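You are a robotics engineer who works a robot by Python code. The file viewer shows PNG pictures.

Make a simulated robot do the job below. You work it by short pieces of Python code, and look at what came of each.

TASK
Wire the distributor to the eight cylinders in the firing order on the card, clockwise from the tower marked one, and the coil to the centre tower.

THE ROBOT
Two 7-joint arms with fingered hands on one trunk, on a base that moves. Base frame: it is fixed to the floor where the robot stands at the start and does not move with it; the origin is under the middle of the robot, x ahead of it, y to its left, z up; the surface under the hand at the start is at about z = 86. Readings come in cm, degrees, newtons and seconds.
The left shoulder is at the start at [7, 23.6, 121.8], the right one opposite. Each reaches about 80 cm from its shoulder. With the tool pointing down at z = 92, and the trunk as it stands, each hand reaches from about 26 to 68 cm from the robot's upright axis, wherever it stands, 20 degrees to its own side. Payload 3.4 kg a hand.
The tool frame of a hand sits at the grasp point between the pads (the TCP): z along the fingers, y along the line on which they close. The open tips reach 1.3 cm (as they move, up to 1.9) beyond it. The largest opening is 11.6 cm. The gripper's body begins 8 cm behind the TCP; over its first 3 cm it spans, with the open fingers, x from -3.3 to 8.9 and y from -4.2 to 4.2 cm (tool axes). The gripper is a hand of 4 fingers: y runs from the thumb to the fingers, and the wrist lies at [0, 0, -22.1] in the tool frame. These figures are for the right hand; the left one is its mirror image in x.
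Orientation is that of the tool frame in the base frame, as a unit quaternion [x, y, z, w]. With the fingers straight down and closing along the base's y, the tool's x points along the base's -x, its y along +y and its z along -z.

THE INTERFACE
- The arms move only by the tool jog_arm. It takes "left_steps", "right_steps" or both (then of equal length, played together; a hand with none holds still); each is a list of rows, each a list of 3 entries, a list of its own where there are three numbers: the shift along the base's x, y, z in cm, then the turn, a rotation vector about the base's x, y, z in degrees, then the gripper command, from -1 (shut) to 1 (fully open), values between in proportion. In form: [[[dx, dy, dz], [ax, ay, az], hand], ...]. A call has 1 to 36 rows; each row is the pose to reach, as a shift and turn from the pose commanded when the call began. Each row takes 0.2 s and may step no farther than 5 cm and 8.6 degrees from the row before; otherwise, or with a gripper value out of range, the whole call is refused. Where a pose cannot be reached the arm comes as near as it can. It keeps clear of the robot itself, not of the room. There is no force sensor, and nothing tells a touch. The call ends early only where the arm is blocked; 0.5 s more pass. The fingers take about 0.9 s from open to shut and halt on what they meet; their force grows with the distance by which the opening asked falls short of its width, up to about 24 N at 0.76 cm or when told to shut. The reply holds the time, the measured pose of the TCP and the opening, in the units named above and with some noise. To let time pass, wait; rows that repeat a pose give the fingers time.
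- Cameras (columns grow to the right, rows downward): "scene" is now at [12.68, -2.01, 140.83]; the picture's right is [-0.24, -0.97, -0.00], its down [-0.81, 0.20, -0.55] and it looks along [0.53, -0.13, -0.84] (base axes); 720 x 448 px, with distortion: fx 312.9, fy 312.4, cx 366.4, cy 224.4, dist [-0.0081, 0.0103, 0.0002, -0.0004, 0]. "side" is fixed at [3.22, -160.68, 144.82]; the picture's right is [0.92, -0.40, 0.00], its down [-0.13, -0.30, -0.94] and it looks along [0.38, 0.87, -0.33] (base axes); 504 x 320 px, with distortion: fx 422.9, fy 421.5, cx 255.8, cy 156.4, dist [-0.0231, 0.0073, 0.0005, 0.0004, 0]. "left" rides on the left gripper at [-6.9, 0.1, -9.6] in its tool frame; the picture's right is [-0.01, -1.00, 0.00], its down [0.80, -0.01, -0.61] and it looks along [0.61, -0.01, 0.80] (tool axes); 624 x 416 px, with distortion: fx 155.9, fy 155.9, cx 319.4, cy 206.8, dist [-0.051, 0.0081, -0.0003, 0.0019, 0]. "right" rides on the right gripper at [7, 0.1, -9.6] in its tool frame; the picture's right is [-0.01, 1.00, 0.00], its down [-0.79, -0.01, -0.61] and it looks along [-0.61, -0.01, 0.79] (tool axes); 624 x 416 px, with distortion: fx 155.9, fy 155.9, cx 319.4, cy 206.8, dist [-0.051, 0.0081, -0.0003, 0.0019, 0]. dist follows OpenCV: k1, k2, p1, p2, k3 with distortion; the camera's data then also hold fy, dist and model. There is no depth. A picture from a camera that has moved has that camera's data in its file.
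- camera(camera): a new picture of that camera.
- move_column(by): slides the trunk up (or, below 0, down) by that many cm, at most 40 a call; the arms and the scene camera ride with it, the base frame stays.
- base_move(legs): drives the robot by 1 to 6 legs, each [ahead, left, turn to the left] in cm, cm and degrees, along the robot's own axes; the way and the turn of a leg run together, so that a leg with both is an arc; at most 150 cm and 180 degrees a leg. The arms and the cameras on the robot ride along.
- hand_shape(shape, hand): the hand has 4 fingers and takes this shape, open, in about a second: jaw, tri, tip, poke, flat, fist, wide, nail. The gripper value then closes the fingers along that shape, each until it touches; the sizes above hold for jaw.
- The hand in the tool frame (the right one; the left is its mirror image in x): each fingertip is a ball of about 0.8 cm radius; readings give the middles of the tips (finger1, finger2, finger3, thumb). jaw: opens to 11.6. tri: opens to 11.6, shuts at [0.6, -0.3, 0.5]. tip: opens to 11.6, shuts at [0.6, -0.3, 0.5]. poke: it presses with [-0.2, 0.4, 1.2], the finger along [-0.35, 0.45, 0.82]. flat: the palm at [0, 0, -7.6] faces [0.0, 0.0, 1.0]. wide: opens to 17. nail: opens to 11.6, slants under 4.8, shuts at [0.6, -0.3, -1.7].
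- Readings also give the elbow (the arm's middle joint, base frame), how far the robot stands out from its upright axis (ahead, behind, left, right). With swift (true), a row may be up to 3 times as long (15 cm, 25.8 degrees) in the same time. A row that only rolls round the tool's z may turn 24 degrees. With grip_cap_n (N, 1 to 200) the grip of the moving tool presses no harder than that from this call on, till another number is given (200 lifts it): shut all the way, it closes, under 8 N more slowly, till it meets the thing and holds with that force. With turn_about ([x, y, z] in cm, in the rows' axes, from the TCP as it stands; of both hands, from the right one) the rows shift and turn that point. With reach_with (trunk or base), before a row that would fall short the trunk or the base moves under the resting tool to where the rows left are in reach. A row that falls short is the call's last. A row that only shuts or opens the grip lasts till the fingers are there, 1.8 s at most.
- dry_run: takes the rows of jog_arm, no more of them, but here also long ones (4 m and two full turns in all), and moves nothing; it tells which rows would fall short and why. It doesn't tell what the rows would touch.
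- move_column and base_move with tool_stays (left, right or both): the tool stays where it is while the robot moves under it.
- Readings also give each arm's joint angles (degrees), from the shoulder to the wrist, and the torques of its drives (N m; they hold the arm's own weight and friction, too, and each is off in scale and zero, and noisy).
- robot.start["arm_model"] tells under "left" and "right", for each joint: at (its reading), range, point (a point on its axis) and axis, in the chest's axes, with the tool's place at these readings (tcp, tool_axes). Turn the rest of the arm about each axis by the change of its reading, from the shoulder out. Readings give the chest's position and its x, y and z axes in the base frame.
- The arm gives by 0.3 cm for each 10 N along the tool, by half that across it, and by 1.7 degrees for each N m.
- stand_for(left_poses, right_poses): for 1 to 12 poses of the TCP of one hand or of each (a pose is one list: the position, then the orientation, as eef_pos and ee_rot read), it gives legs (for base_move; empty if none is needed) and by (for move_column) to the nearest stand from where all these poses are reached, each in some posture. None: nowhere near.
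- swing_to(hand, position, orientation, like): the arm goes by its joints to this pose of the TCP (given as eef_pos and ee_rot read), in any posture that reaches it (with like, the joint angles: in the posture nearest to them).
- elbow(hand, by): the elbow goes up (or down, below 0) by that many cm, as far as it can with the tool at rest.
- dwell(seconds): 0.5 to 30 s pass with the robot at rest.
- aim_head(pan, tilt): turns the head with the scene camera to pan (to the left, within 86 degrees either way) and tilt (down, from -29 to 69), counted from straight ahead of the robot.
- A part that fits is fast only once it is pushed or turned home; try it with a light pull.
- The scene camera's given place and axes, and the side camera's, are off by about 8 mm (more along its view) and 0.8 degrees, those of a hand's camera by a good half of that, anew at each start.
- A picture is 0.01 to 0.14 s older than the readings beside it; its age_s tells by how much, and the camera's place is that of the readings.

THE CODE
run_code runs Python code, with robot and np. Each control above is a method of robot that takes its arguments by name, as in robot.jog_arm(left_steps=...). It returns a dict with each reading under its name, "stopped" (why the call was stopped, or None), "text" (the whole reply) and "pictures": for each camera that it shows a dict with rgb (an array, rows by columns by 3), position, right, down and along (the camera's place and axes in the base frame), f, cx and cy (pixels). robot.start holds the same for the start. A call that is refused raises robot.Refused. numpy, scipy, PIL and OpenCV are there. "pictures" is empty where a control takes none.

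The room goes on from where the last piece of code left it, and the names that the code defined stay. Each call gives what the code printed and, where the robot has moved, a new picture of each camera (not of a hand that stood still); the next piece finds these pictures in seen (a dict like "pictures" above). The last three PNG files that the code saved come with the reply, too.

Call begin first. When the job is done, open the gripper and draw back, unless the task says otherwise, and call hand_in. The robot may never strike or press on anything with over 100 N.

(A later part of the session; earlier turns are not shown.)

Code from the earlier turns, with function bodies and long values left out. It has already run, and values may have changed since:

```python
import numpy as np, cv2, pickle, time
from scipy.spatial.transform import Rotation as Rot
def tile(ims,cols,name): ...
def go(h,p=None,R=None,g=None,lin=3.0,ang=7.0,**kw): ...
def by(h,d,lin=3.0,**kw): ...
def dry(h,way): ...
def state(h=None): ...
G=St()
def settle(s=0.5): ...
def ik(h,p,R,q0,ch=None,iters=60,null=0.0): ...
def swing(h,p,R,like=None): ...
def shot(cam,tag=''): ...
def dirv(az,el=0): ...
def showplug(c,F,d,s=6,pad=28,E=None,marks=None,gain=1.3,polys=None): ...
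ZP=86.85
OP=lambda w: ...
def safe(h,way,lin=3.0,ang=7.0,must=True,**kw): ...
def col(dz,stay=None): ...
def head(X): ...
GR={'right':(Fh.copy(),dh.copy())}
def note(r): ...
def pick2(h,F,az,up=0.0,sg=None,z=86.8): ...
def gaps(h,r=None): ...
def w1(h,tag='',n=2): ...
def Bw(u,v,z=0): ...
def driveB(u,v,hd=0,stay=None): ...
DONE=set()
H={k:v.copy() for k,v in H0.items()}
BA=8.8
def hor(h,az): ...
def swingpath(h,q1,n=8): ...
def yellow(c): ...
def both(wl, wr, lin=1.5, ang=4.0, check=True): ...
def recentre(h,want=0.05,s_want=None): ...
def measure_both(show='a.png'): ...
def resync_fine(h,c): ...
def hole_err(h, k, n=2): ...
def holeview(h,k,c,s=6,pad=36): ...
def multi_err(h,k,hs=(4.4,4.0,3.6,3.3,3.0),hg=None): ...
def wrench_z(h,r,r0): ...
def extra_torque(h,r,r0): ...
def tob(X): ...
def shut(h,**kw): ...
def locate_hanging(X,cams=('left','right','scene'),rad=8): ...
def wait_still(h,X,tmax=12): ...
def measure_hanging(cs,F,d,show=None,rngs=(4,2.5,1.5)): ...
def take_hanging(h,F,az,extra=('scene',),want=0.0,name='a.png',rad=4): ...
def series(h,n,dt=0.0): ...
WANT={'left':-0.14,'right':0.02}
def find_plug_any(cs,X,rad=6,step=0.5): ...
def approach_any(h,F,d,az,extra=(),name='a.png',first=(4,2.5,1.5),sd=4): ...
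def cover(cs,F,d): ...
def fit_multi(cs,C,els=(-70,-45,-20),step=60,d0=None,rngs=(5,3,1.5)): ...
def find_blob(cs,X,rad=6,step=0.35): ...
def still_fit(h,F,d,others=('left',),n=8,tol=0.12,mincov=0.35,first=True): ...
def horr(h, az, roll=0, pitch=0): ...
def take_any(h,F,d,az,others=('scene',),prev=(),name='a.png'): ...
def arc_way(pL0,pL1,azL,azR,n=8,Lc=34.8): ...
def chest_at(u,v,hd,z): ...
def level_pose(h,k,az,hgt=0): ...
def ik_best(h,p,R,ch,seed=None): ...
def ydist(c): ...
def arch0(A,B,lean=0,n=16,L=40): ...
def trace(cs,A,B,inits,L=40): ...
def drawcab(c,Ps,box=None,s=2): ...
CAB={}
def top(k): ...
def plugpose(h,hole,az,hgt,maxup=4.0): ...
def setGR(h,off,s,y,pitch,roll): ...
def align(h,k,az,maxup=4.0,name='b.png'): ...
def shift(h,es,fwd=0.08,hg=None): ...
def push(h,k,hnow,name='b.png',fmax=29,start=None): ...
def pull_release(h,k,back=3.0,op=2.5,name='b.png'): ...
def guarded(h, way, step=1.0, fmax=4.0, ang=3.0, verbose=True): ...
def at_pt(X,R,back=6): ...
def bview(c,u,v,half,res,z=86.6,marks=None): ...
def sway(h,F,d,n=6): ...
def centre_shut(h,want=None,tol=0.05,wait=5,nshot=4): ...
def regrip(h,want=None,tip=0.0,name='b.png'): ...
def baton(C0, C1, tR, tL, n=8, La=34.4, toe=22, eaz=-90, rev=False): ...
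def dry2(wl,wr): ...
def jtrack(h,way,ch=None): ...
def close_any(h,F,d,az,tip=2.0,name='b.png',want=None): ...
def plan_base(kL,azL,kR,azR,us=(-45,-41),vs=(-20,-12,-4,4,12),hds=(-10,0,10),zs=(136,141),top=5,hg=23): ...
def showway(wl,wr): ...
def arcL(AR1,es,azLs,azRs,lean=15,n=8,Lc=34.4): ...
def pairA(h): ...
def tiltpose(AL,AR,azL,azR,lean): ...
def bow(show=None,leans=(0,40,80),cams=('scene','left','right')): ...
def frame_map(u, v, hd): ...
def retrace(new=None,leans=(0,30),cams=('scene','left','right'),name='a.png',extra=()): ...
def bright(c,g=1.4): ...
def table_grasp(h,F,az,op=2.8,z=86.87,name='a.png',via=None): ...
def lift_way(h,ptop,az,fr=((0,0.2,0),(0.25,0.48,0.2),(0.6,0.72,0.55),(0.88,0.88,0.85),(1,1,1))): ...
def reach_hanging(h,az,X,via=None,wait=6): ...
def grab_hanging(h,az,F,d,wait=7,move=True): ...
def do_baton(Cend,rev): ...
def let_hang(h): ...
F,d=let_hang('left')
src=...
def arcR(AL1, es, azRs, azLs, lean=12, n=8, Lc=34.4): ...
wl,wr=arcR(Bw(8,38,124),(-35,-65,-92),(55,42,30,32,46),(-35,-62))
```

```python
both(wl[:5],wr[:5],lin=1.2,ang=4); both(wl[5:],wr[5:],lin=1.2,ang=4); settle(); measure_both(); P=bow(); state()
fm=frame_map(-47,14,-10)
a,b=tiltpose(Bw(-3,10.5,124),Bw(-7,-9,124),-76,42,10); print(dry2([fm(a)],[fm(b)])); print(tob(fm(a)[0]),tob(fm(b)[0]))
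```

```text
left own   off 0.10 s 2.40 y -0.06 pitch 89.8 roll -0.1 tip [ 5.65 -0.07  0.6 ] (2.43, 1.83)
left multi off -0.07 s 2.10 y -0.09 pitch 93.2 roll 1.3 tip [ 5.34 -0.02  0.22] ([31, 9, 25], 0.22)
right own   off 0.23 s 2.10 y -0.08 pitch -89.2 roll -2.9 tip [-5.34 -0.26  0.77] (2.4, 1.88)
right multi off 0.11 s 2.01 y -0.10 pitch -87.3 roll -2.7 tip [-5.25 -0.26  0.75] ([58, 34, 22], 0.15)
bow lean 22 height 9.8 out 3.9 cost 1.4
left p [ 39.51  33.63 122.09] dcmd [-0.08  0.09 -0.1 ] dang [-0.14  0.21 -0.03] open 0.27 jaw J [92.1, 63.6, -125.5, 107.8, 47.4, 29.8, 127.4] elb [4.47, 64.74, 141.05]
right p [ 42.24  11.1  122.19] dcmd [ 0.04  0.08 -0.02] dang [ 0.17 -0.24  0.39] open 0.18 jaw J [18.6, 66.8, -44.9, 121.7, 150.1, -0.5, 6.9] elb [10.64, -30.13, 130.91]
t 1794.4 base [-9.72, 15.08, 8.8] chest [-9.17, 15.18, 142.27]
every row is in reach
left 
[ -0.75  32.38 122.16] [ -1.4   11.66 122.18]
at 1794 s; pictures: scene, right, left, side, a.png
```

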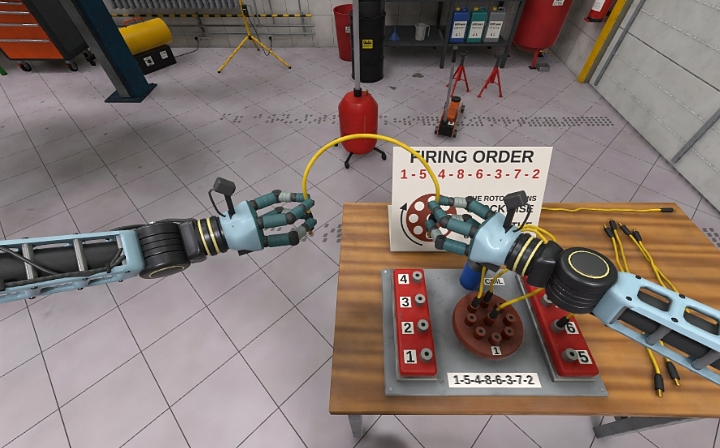

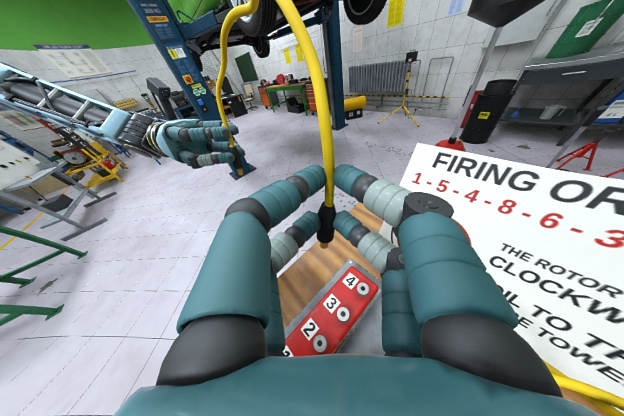

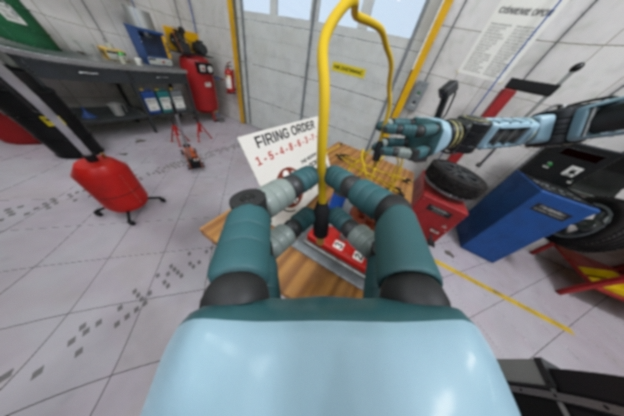

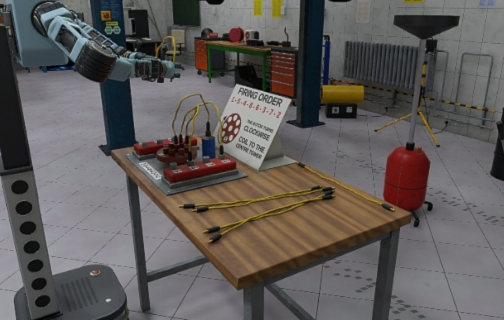

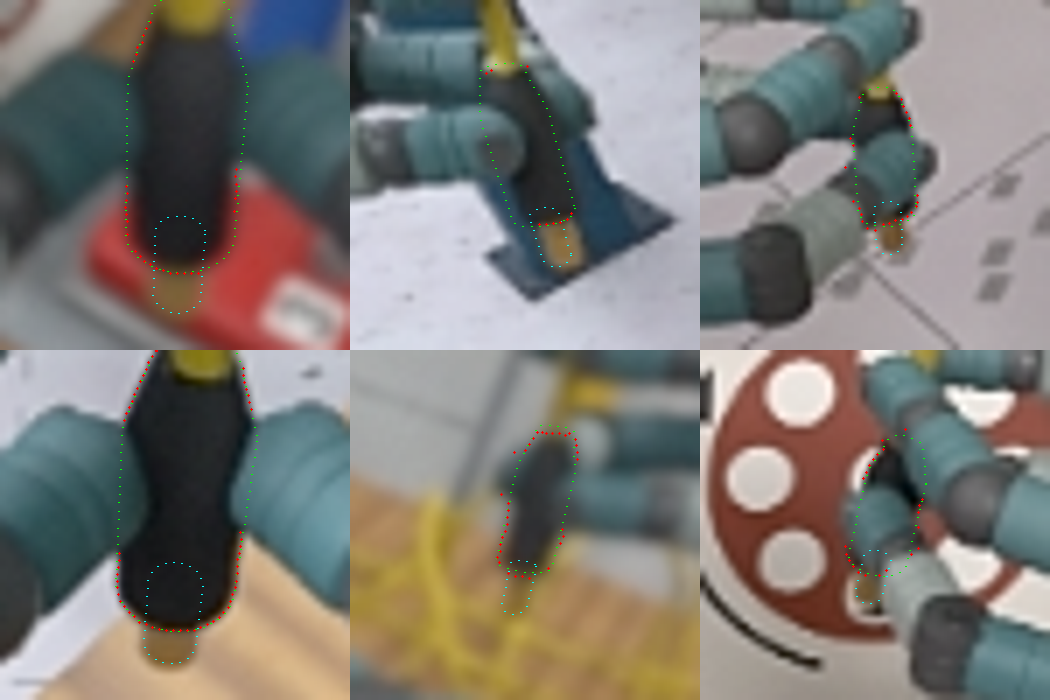

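```python
both([fm(a)],[fm(b)],lin=1.2,ang=3)
driveB(-47,14,-10); head(H['T0']+[0,3,6]); print(tob(pairA('left')),tob(pairA('right')))
col(-6)
a,b=tiltpose(Bw(-3,10.5,104.5),Bw(-7,-9.5,105),-76,42,8)
fin=[plugpose('left',H['c3'],-80,0,1)],[plugpose('right',H['T6'],42,0,1)]
print(dry2([a]+fin[0],[b]+fin[1]))
both([a],[b],lin=1.2,ang=3); settle(); state(); P=bow()
```

```text
resync left [-0.56  0.01  0.1 ]
resync right [-0.51 -0.05  0.02]
[ -3.07  10.52 124.09] [ -7.05  -9.04 124.02]
every row is in reach
left 
left p [ 33.1    4.82 102.6 ] dcmd [-0.05  0.02 -0.05] dang [-0.09  0.01  0.1 ] open 0.27 jaw J [61.8, 50.2, -118.3, 97.7, 56.5, 40.4, 97.2] elb [14.15, 43.52, 125.81]
right p [ 32.31 -16.45 103.18] dcmd [ 0.17 -0.06  0.02] dang [-0.28  0.21  0.13] open 0.17 jaw J [-22.7, 39.0, -8.0, 105.0, 134.4, -37.2, -12.1] elb [-9.7, -39.4, 115.67]
t 1808.5 base [-9.93, 1.17, -1.3] chest [-9.98, 1.23, 136.47]
bow lean 16 height 10.7 out 3.1 cost 1.6
at 1808 s; pictures: scene, right, left, side
```

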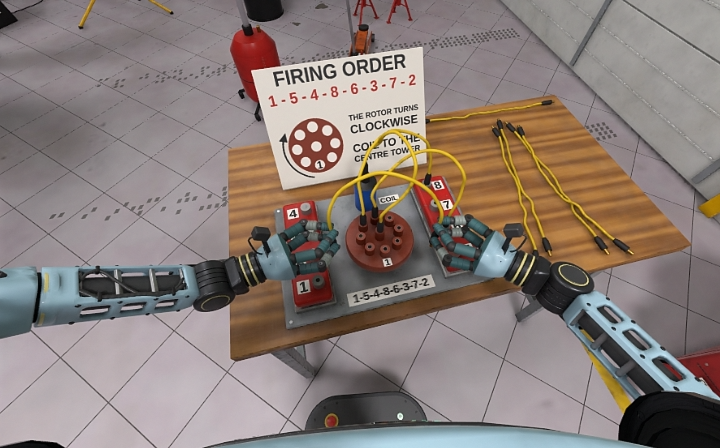

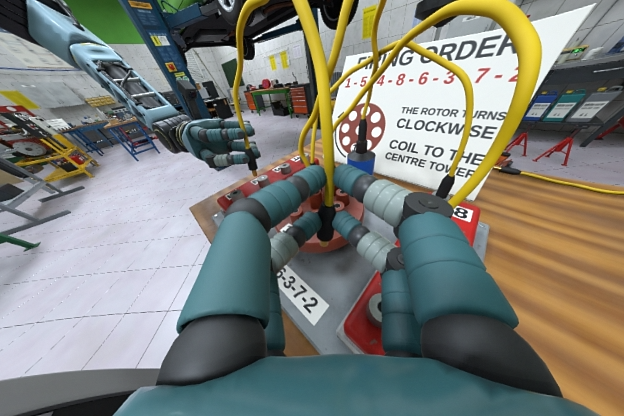

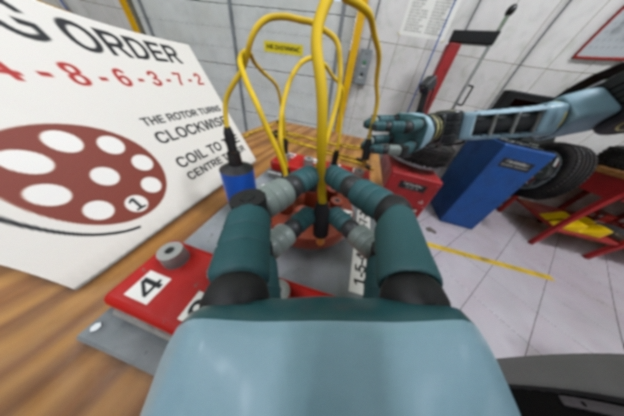

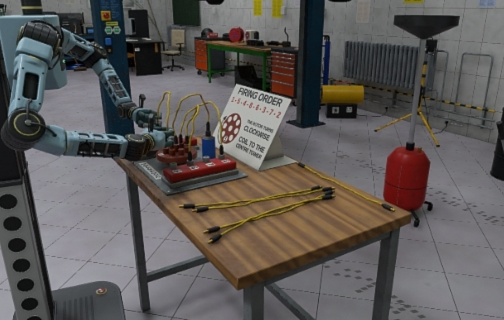

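```python
r0=G.last
a,b=tiltpose(Bw(1.5,13.5,104.5),Bw(-1.5,-5.9,105),-78,41,6)
both([a],[b],lin=0.8,ang=3); print(wrench_z('right',G.last,r0).round(1),gaps('right'))
both([plugpose('left',H['c3'],-80,4.4,1)],[plugpose('right',H['T6'],41,4.4,1)],lin=0.7,ang=3); settle(); print(wrench_z('right',G.last,r0).round(1),gaps('right'))
measure_both()
```

```text
[-5.  -4.3  0.3] (2.4, 1.88)
[-8.  -6.8  0.2] (2.4, 1.88)
left own   off -0.11 s 2.12 y -0.09 pitch 90.9 roll 0.9 tip [ 5.37 -0.04  0.32] (2.43, 1.8)
left multi off 0.16 s 2.55 y -0.02 pitch 87.4 roll -0.2 tip [ 5.79 -0.03  0.82] ([32, 25, 21], 0.29)
right own   off 0.27 s 2.00 y -0.09 pitch -86.7 roll -2.7 tip [-5.22 -0.25  0.94] (2.4, 1.88)
right multi off 0.41 s 2.17 y -0.10 pitch -86.9 roll -2.2 tip [-5.39 -0.24  1.08] ([33, 11, 7], 0.1)
at 1813 s; pictures: scene, right, left, side, a.png
```

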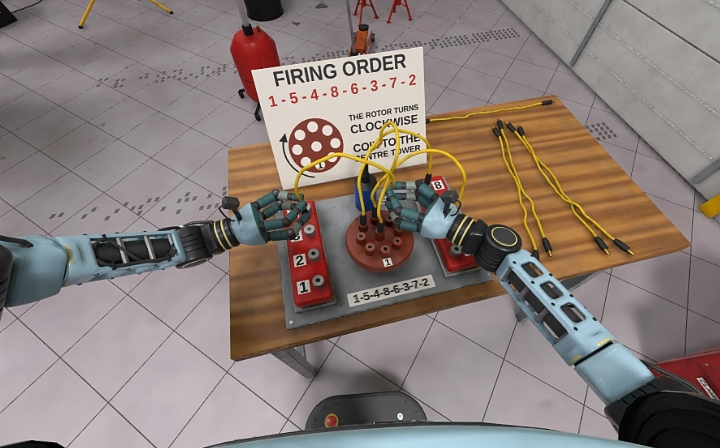

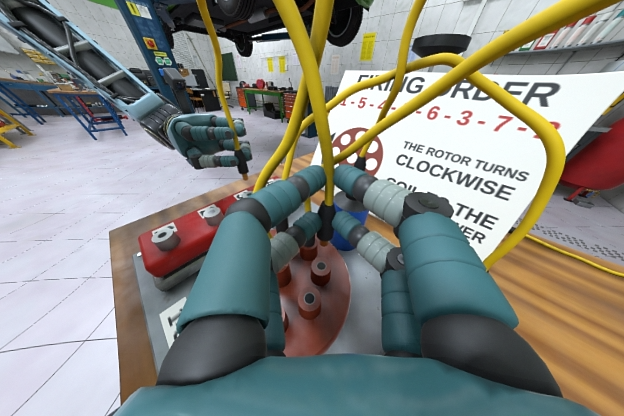

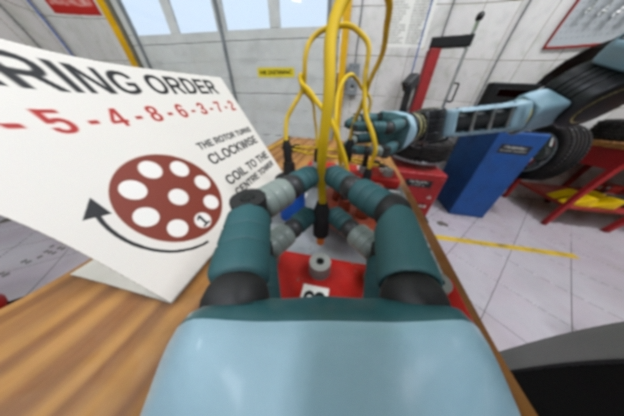

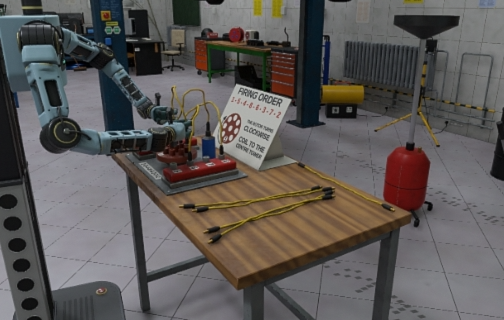

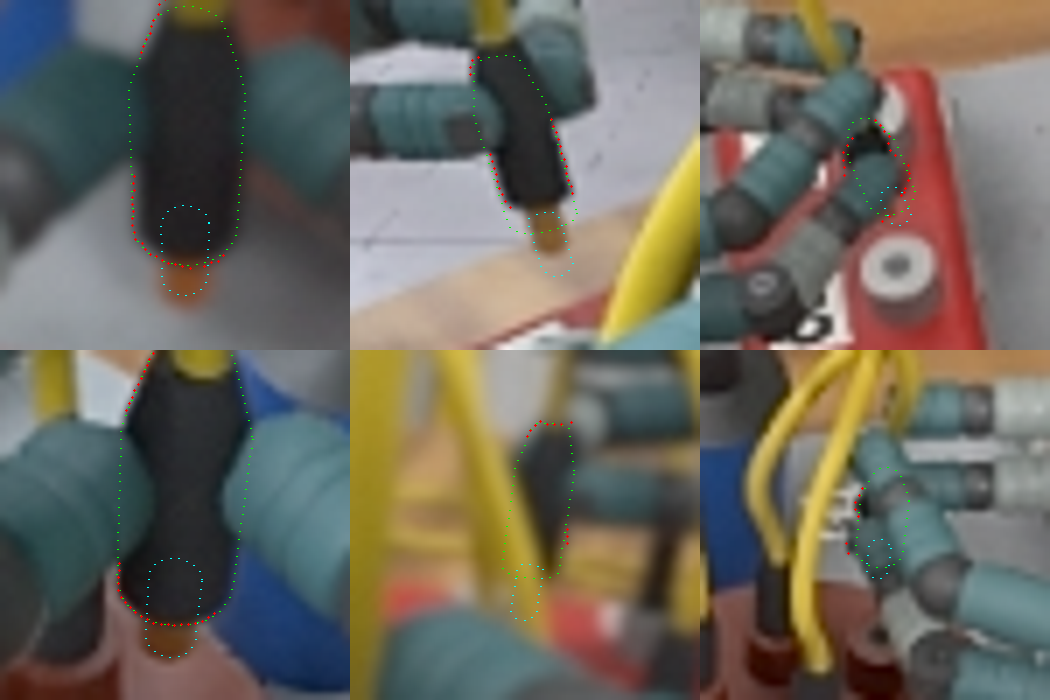

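```python
setGR('right',0.26,2.04,-0.09,-86.7,-2.6); setGR('left',-0.05,2.14,-0.09,92.5,1.0)
es,em,dz,c=align('right','T6',41,1); holeview('right','T6',c).save('a.png'); print(es,em,dz)
g0=GR['right']; w1('right'); g1=GR['right']; GR['right']=g0
if es is not None and np.linalg.norm(es)<0.5 and np.linalg.norm((g1[0]+1.35*g1[1])-(g0[0]+1.35*g0[1]))<0.2:
    shift('right',es,0.05)
    ok=push('right','T6',3.0+dz); print(ok,gaps('right'))
    if ok: pull_release('right','T6',op=2.1)
```

```text
right off 0.26 s 2.04 y -0.09 pitch -86.7 roll -2.6 tip [-5.27 -0.24  0.93]
left off -0.05 s 2.14 y -0.09 pitch 92.5 roll 1.0 tip [ 5.38 -0.03  0.28]
  right T6 fwd/left seen [-0.09 -0.1 ] sd [0.02 0.04] 5 map [ 0.02 -0.1 ] sd [0.04 0.04] dz 0.01
[ 0.02 -0.14] [ 0.08 -0.05] 0.011792597699635454
 1816.8 off 0.64 s 2.34 y -0.09 pitch -89.1 roll -2.4 tip [-5.58 -0.24  1.17] (2.18, 1.88) 0.07
at 1817 s; pictures: scene, right, side, a.png
```

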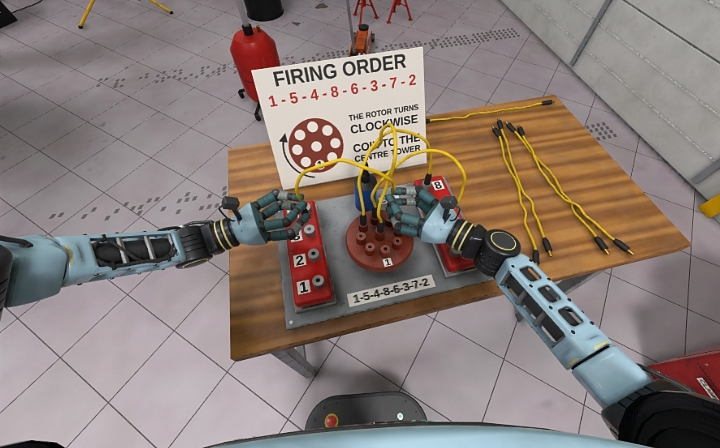

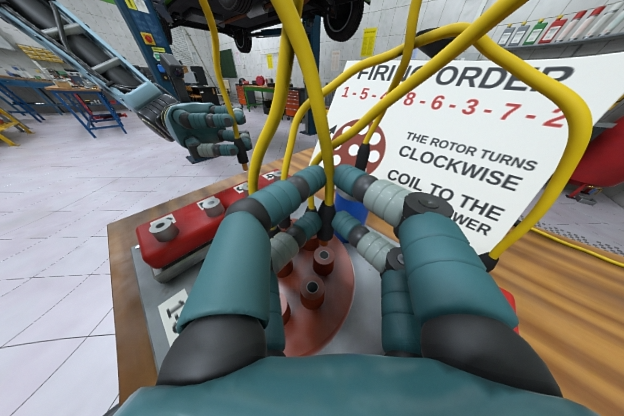

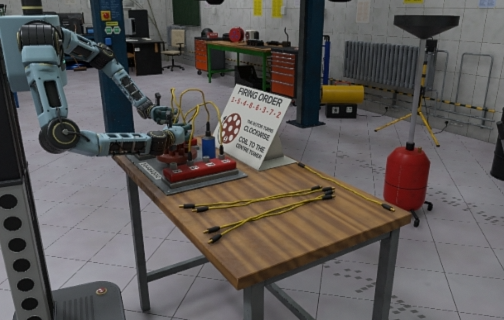

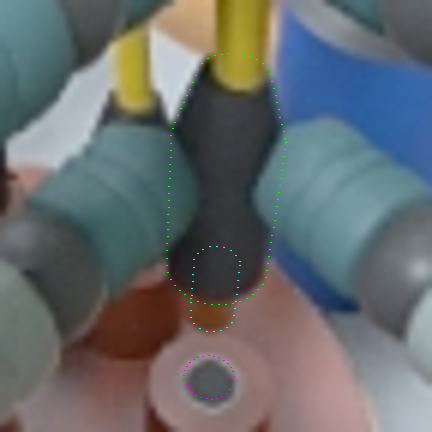

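```python
shift('right',es,0.0)
ok=push('right','T6',3.0+dz); print(ok,gaps('right'))
```

```text
1.30:h1.32 F[1, 0, 0] | 1.05:h1.10 F[0, -1, 1] | 0.80:h0.99 F[0, -1, 3] | 0.50:h0.76 F[0, -2, 6] | 0.20:h0.42 F[0, -2, 7] | 0.00:h0.43 F[-2, -3, 10] | -0.15:h0.33 F[0, -2, 12] | -0.25:h0.30 F[-1, -2, 14] | -0.35:h0.23 F[0, -1, 14] | -0.45:h0.21 F[0, -2, 16] | -0.55:h-0.13 F[0, -2, 12] | -0.65:h-0.13 F[1, -1, 11] | -0.75:h-0.21 F[-1, -2, 13] | -0.85:h-0.23 F[-1, -1, 14] CLICK at 16 N
True (2.3, 1.88)
at 1830 s; pictures: scene, right, side, b.png
```

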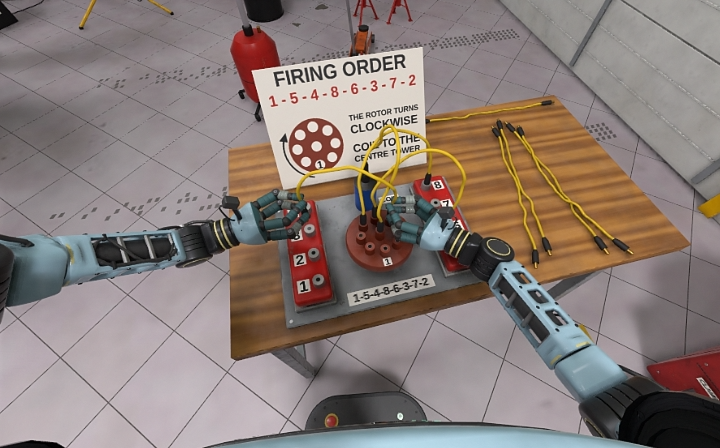

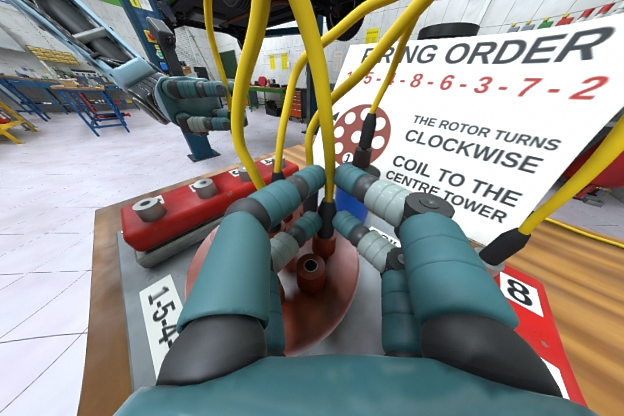

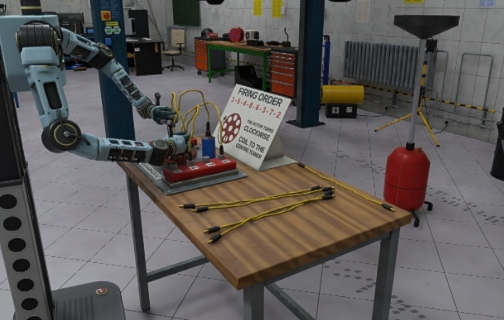

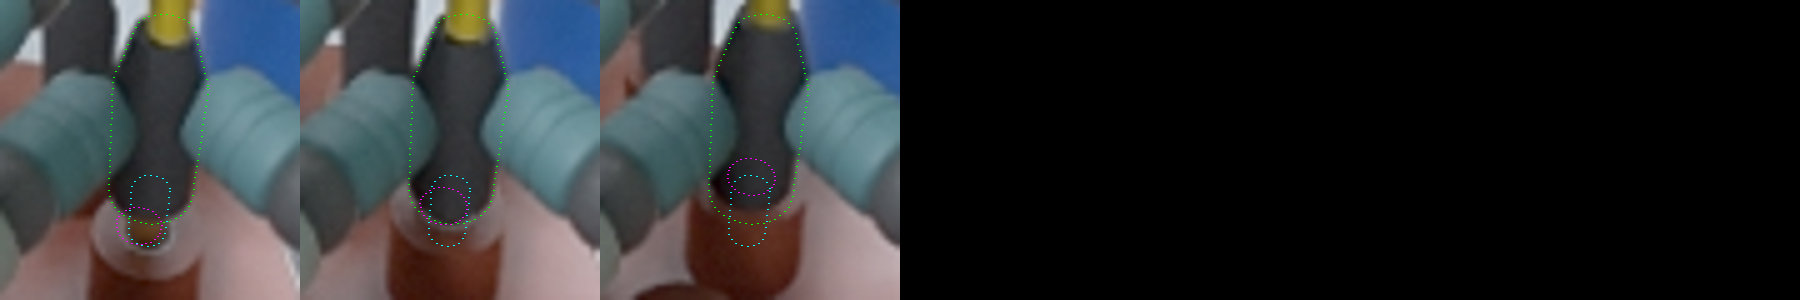

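```python
if pull_release('right','T6',op=2.1,name='a.png'):
    c=shot('right'); im=showplug(c,H['T6'],np.array([0,0,-1.]),10,22,gain=1.5)
    es,em,dz,c=align('left','c3',-80,1); print(es,em,dz)
    g0=GR['left']; w1('left'); GR['left']=g0
    tile([im,holeview('left','c3',c)],2,'b.png')
```

```text
pull -0.45:h-0.26 F6.6 | -0.25:h-0.23 F3.5 | -0.10:h-0.21 F0.3 | 0.03:h-0.09 F-4.0
seated plug minus socket [ 0.14  0.02 -0.14] [-138.  -87.]
  left c3 fwd/left seen [-0.3  -0.13] sd [0.02 0.05] 5 map [-0.04 -0.06] sd [0.05 0.02] dz 0.09
[-0.22  0.24] [-0.07  0.02] 0.09485268260075594
 1837.9 off -0.15 s 2.07 y -0.09 pitch 90.6 roll 0.8 tip [ 5.32 -0.04  0.29] (2.43, 1.8) 0.04
at 1838 s; pictures: scene, right, left, side, a.png, b.png
```

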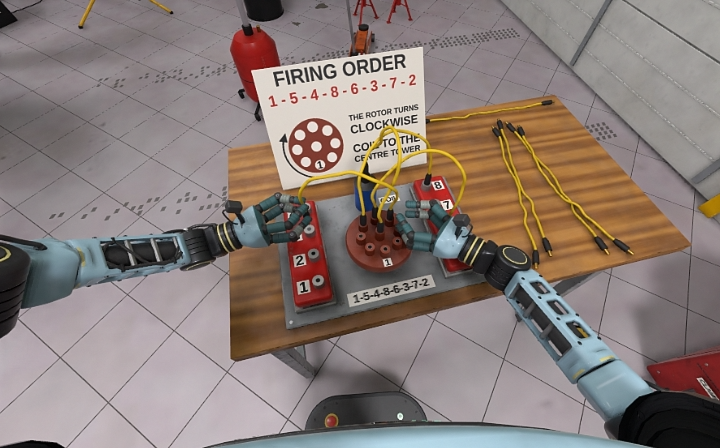

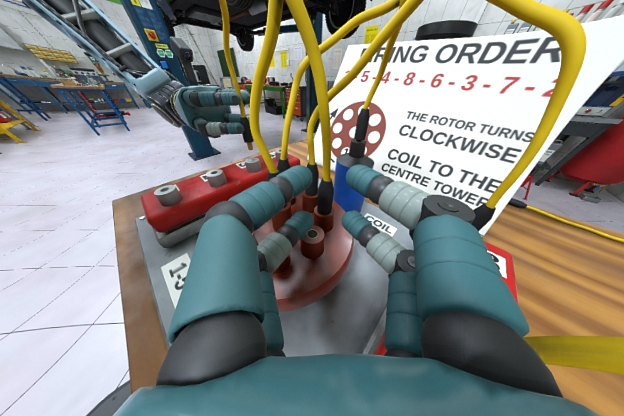

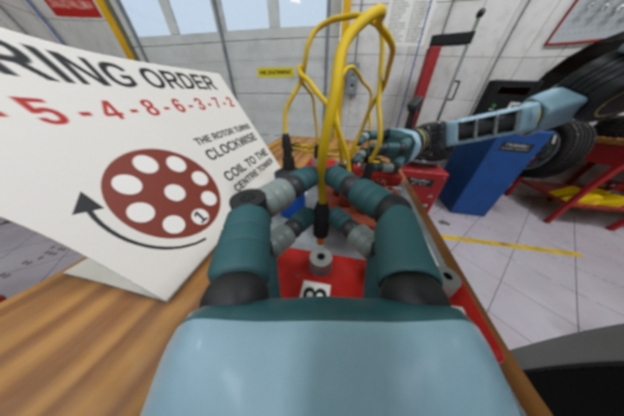

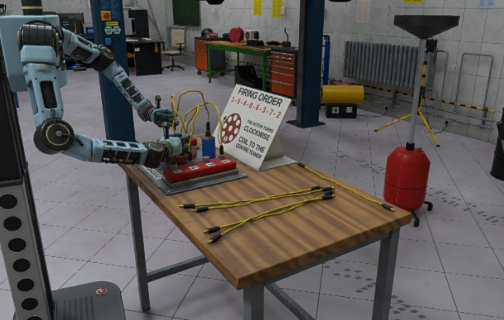

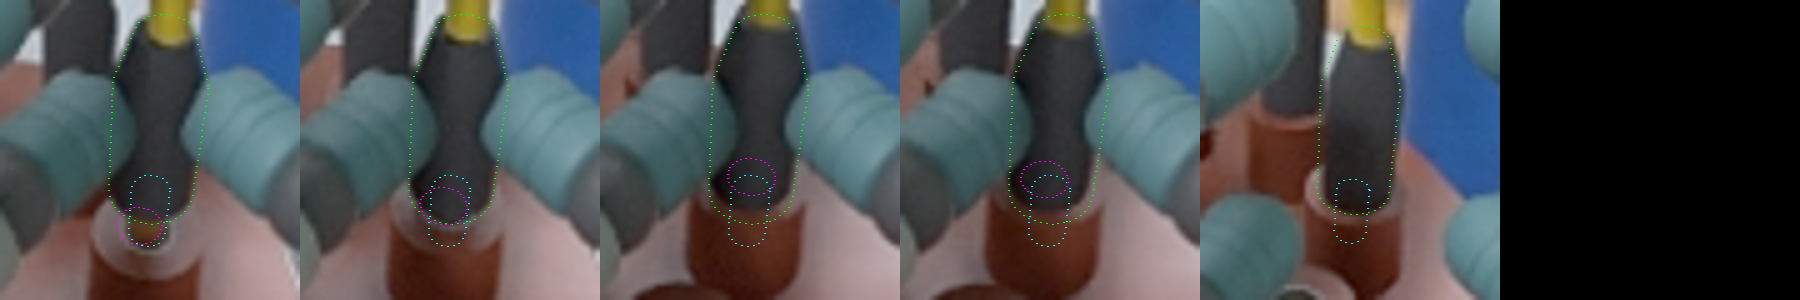

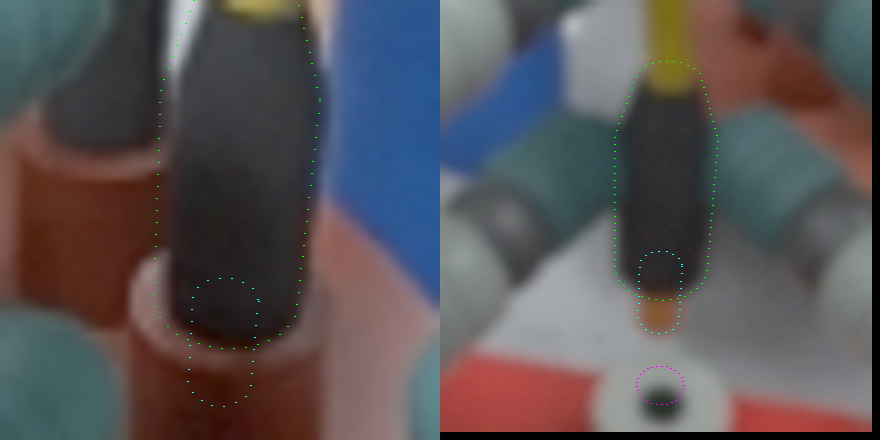

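```python
shift('left',es,0.08)
ok=push('left','c3',3.0+dz); print(ok,gaps('left'))
if ok: pull_release('left','c3',op=2.3)
```

```text
1.30:h1.31 F[0, 0, 0] | 1.05:h1.07 F[-1, 0, 0] | 0.80:h0.85 F[0, -1, 3] | 0.50:h0.59 F[0, -1, 4] | 0.20:h0.43 F[0, -1, 7] | 0.00:h0.29 F[0, 0, 9] | -0.15:h0.27 F[0, 0, 12] | -0.25:h0.22 F[0, 0, 13] | -0.35:h0.26 F[-1, 1, 16] | -0.45:h0.22 F[-1, 0, 17] | -0.55:h-0.25 F[0, 0, 11] | -0.65:h-0.21 F[-1, 0, 13] | -0.75:h-0.21 F[0, -1, 13] | -0.85:h-0.25 F[-1, 0, 16] CLICK at 17 N
True (2.43, 1.93)
pull -0.45:h-0.19 F9.2 | -0.25:h-0.28 F3.7 | -0.10:h-0.27 F0.4 | 0.03:h-0.21 F-3.6
seated plug minus socket [-0.09  0.07 -0.24] [109. -88.]
at 1854 s; pictures: scene, left, side, b.png
```

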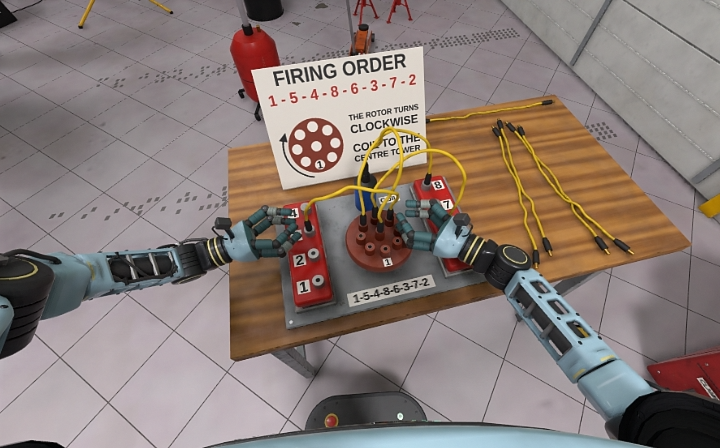

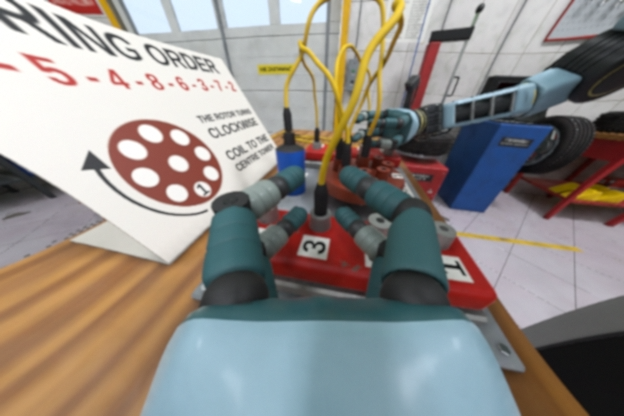

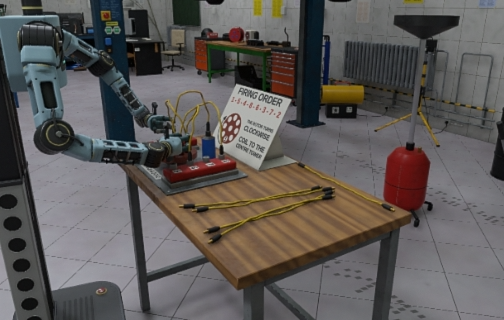

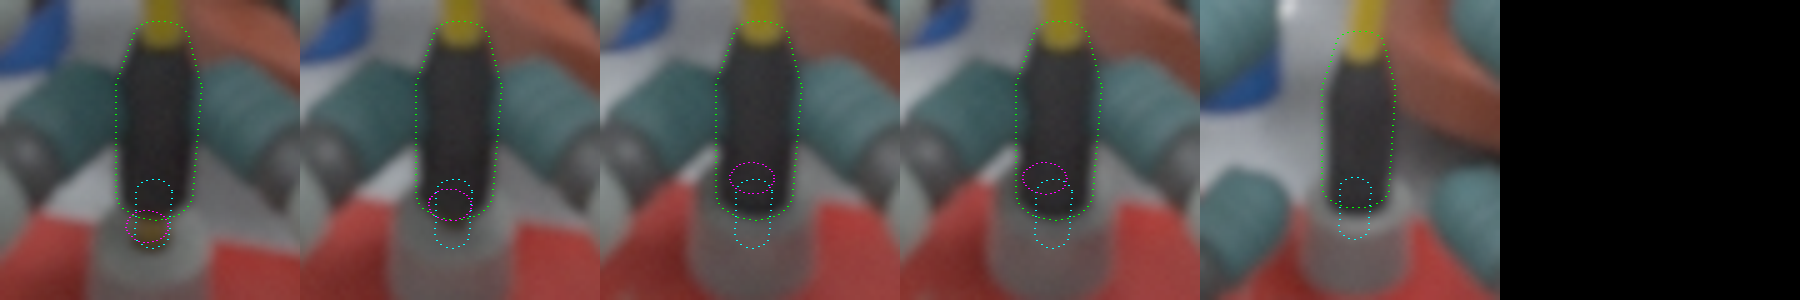

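```python
print(tob(G.cmd['right'][0]))
guarded('right',[(Bw(-3,-6.5,101),hor('right',38),None),(Bw(-10,-10.5,104),hor('right',35),None)],1.5,6)
p,R=G.cmd['left']; safe('left',[(p-R.apply([0,0,4])+[0,0,2],None,None),(Bw(0,27,107),hor('left',-65),None)],lin=2); settle()
retrace('f',(-10,-30,10)); print(DONE)
```

```text
[ 0.31 -5.81 98.8 ]
guard ok [0.7, 1.1, 2.0, 2.6, 2.0, 3.6, 2.1, 0.3]
e 5.2 5,0,101 6,0,103 5,-1,105 4,-3,106 3,-5,108 3,-7,109 2,-9,111 2,-11,112 2,-13,112 2,-15,111 2,-17,109 1,-17,107 1,-17,104 0,-16,102 -1,-16,100
d 3.3 3,3,101 5,3,103 6,3,105 7,2,107 9,1,109 11,-1,110 12,-3,111 13,-5,112 13,-7,111 14,-9,110 15,-11,108 14,-13,107 13,-14,105 12,-15,102 12,-15,100
i 6.0 0,0,102 0,-1,104 0,-3,105 0,-3,108 0,-3,110 0,-3,113 1,-3,115 3,-4,116 6,-4,116 8,-4,116 10,-3,114 11,-3,112 12,-2,109 13,-1,107 14,0,105
f 2.3 5,15,100 4,15,102 3,14,104 3,13,107 2,12,108 1,10,110 0,8,111 0,6,112 0,3,112 0,1,111 0,-1,110 0,-3,108 1,-4,106 2,-4,103 3,-3,101
{'T4', 'c6', 'c3', 'coil', 'T0', 'T6', 'T5', 'c8'}
at 1863 s; pictures: scene, right, left, side, a.png
```

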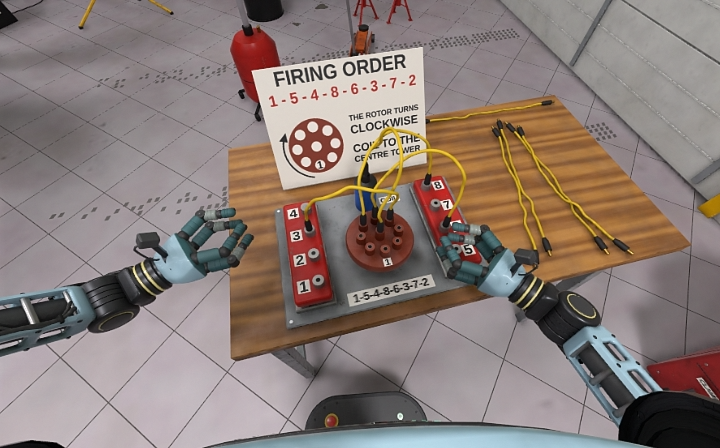

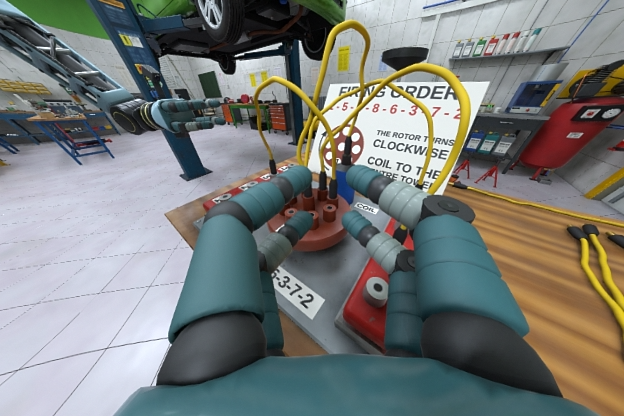

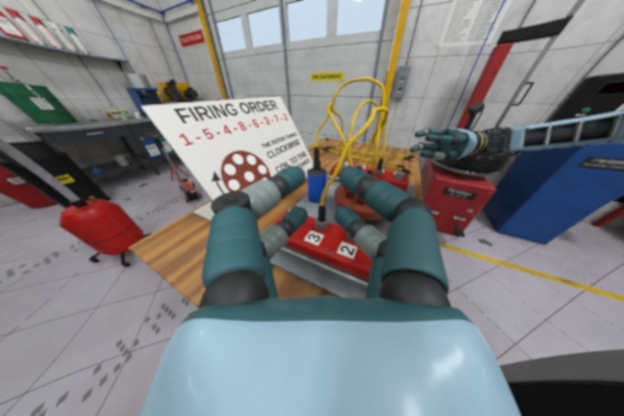

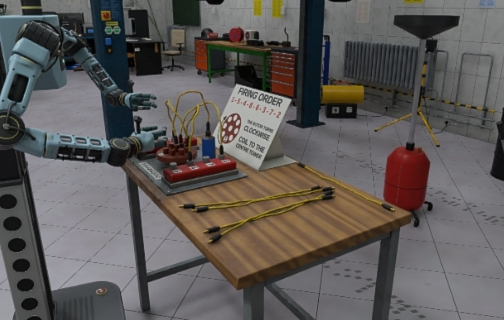

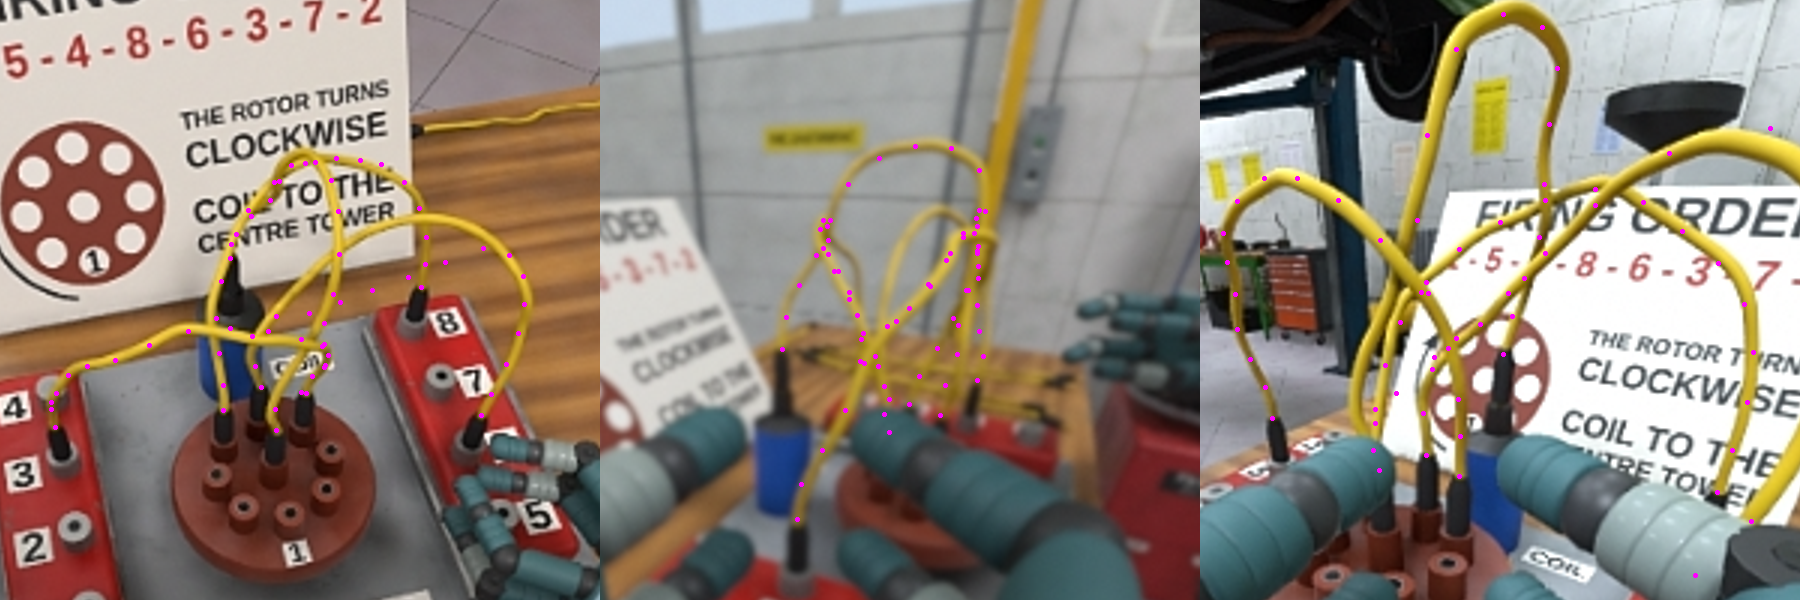

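```python
CAB['e']=np.array([Bw(*x) for x in [(4.4,0,98.5),(5,0,101),(5,0,103),(6,-2,105),(6,-3,107),(6,-5,109),(6,-7,110),(6,-9,112),(5,-11,112),(4,-13,112),(2,-15,111),(1,-16,109),(0,-17,107),(0,-17,105),(-1,-16,102),(-1,-16,100),(-1.2,-15.3,97.5)]])
safe('left',[(Bw(2,27,119),hor('left',-45),OP(6))],lin=3)
safe('right',[(Bw(-10,-14,112),hor('right',35),OP(3)),(Bw(-4,-22,119),hor('right',35),None)],lin=2.5)
col(6); state()
driveB(-44,-52,0); head(Bw(4,-50,90)); state(); print(tob(G.cmd['left'][0]),tob(G.cmd['right'][0]))
c=shot('scene'); bview(c,14,-50,(26,32),0.07).save('a.png')
```

```text
left p [ 36.14  21.4  125.  ] dcmd [ 0.12 -0.01  0.  ] dang [-0.28 -0.08  0.02] open 5.94 jaw J [70.9, 92.8, -110.4, 132.3, 85.0, 31.2, 69.8] elb [-1.08, 52.22, 141.04]
right p [ 37.41 -27.91 124.97] dcmd [-0.18  0.02 -0.03] dang [ 0.03 -0.08  0.22] open 2.94 jaw J [-25.2, 49.2, 17.4, 112.6, 138.7, -39.0, 3.4] elb [-9.31, -43.97, 125.32]
t 1868.7 base [-9.93, 1.17, -1.3] chest [-10.11, 1.14, 142.17]
left p [ 44.32 -35.01 125.13] dcmd [ 0.4  -0.01  0.13] dang [-0.35 -0.09  0.17] open 5.94 jaw J [70.9, 92.9, -110.3, 132.6, 85.3, 31.0, 69.6] elb [2.57, -11.45, 140.75]
right p [ 54.41 -83.14 124.89] dcmd [ 0.21  0.14 -0.11] dang [ 0.   -0.18  0.29] open 2.94 jaw J [-25.4, 49.3, 17.6, 112.7, 138.8, -39.0, 3.5] elb [11.38, -106.96, 125.48]
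t 1873.8 base [2.28, -63.06, 8.9] chest [2.47, -63.02, 142.14]
[  1.18 -29.96 125.  ] [  3.95 -79.25 125.  ]
at 1874 s; pictures: scene, right, left, side, a.png
```

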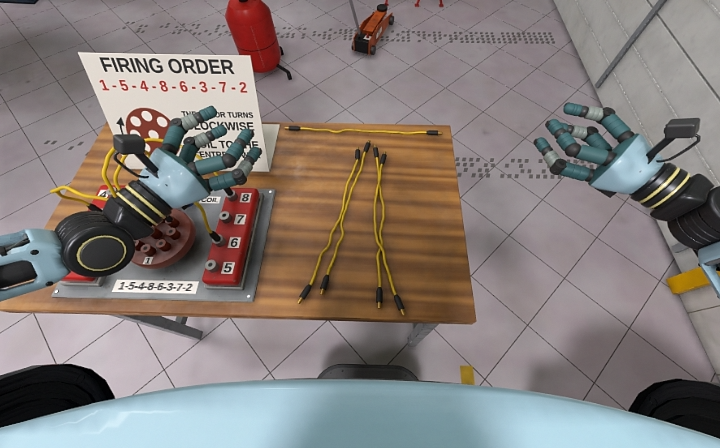

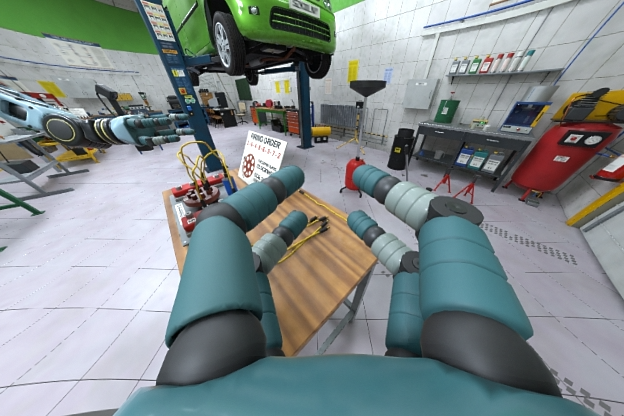

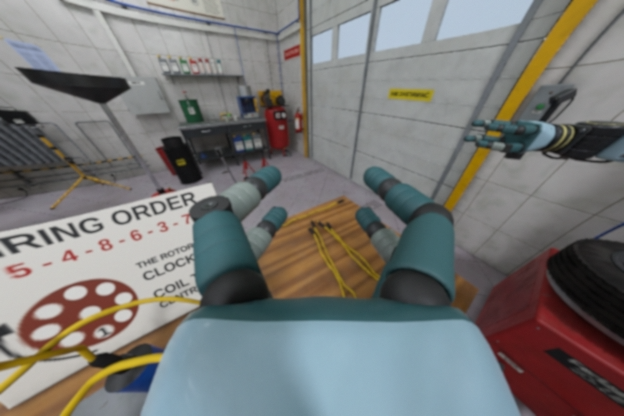

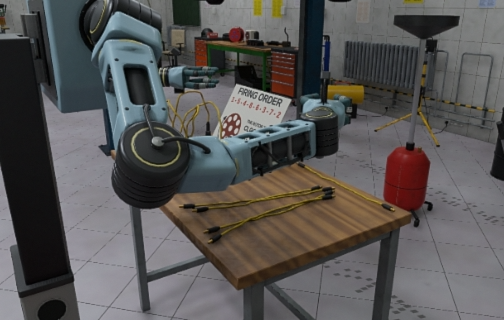

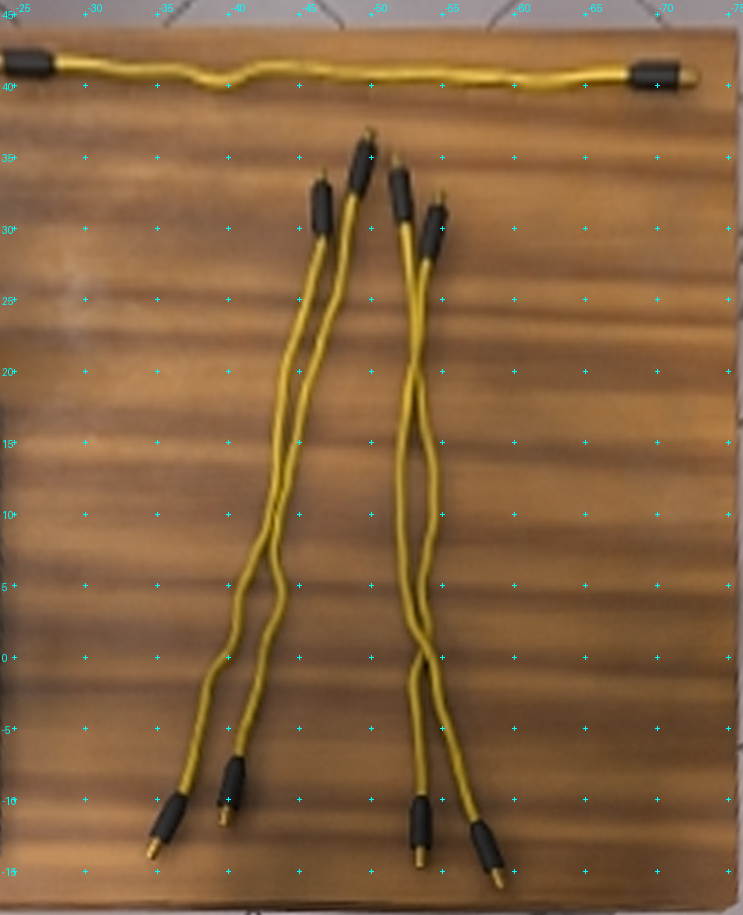

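```python
src='''
def to_vertical(h,F,az,seed=(85,40,-98,112,-98,80,-15.),up=24,dv=0):
    pv,Rv=pick2(h,F,az,up=up); pv=pv+Bw(3,dv,0)-Bw(0,0,0)
    q,e=ik(h,pv,Rv,np.array(seed),null=0.3); sp=np.array([tob(x) for x in swingpath(h,q,8)]); print(q.round(),e<0.1,'path min/max',sp.min(0),sp.max(0))
    return pv,Rv,q,sp
'''
open('lib48.py','w').write(src); exec(src)
F5=Bw(-14.9,-58.6,ZP); az5=BA+201
safe('right',[(Bw(4,-70,116),hor('right',40),None)],lin=3)
pv,Rv,q,sp=to_vertical('right',F5,az5,dv=-6)
assert sp[:,2].min()>100 and sp[:,1].max()<-42
swing('right',pv,Rv,like=q)
table_grasp('right',F5,az5,op=2.2,z=86.82)
w=lift_way('right',Bw(10,-55,142),66); print(dry('right',[(a,b,-1) for a,b,c in w])[:200]); print(jtrack('right',w))
```

```text
[  84.   45. -102.  123. -102.   79.  -31.] True path min/max [-20.21 -69.7  111.28] [ 10.23 -43.58 140.7 ]
plug [-14.91 -58.78  86.85] 201.9 (61, 0.03)
touch force [ 0.5 -0.2  1.2]
table off 0.06 s 2.03 y -0.20 pitch -89.9 roll 0.4 tip [-5.28 -0.18  0.54]
open 1885.3 off 0.13 s 2.00 y -0.11 pitch -91.8 roll 0.1 tip [-5.26 -0.1   0.51] (3.86, 3.64) 0.06
(2.29, 1.85) [ 1.89  1.01  0.54 -1.87  1.26  0.35 -1.9  -1.03  0.39  1.91 -0.84  0.65]
shut 1887.8 off 0.71 s 2.30 y 0.04 pitch -97.8 roll -0.6 tip [-5.61  0.    0.69] (2.29, 1.85) 0.05
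lifted 1889.4 off 0.47 s 2.13 y 0.01 pitch -95.0 roll -0.3 tip [-5.41 -0.01  0.65] (2.47, 1.85) 0.05
every row is in reach
right fingertips at the last pose, as now bent (base frame): [[55.6, -57.6, 140.1], [55.5, -57.7, 143.9], [57.8, -58.3, 143.9], [57.4, -58.0, 140.1]]
[[  70.   30. -107.  113. -118.   73.  -22.    0.]
 [  78.   42.  -88.  109.  -82.   75.  -26.    0.]
 [  73.   49.  -74.   95.  -48.   67.  -14.    0.]
 [  67.   55.  -67.  101.  -31.   40.    6.    0.]
 [  73.   58.  -71.  109.  -30.   18.   26.    0.]]
at 1889 s; pictures: scene, right, side, a.png
```

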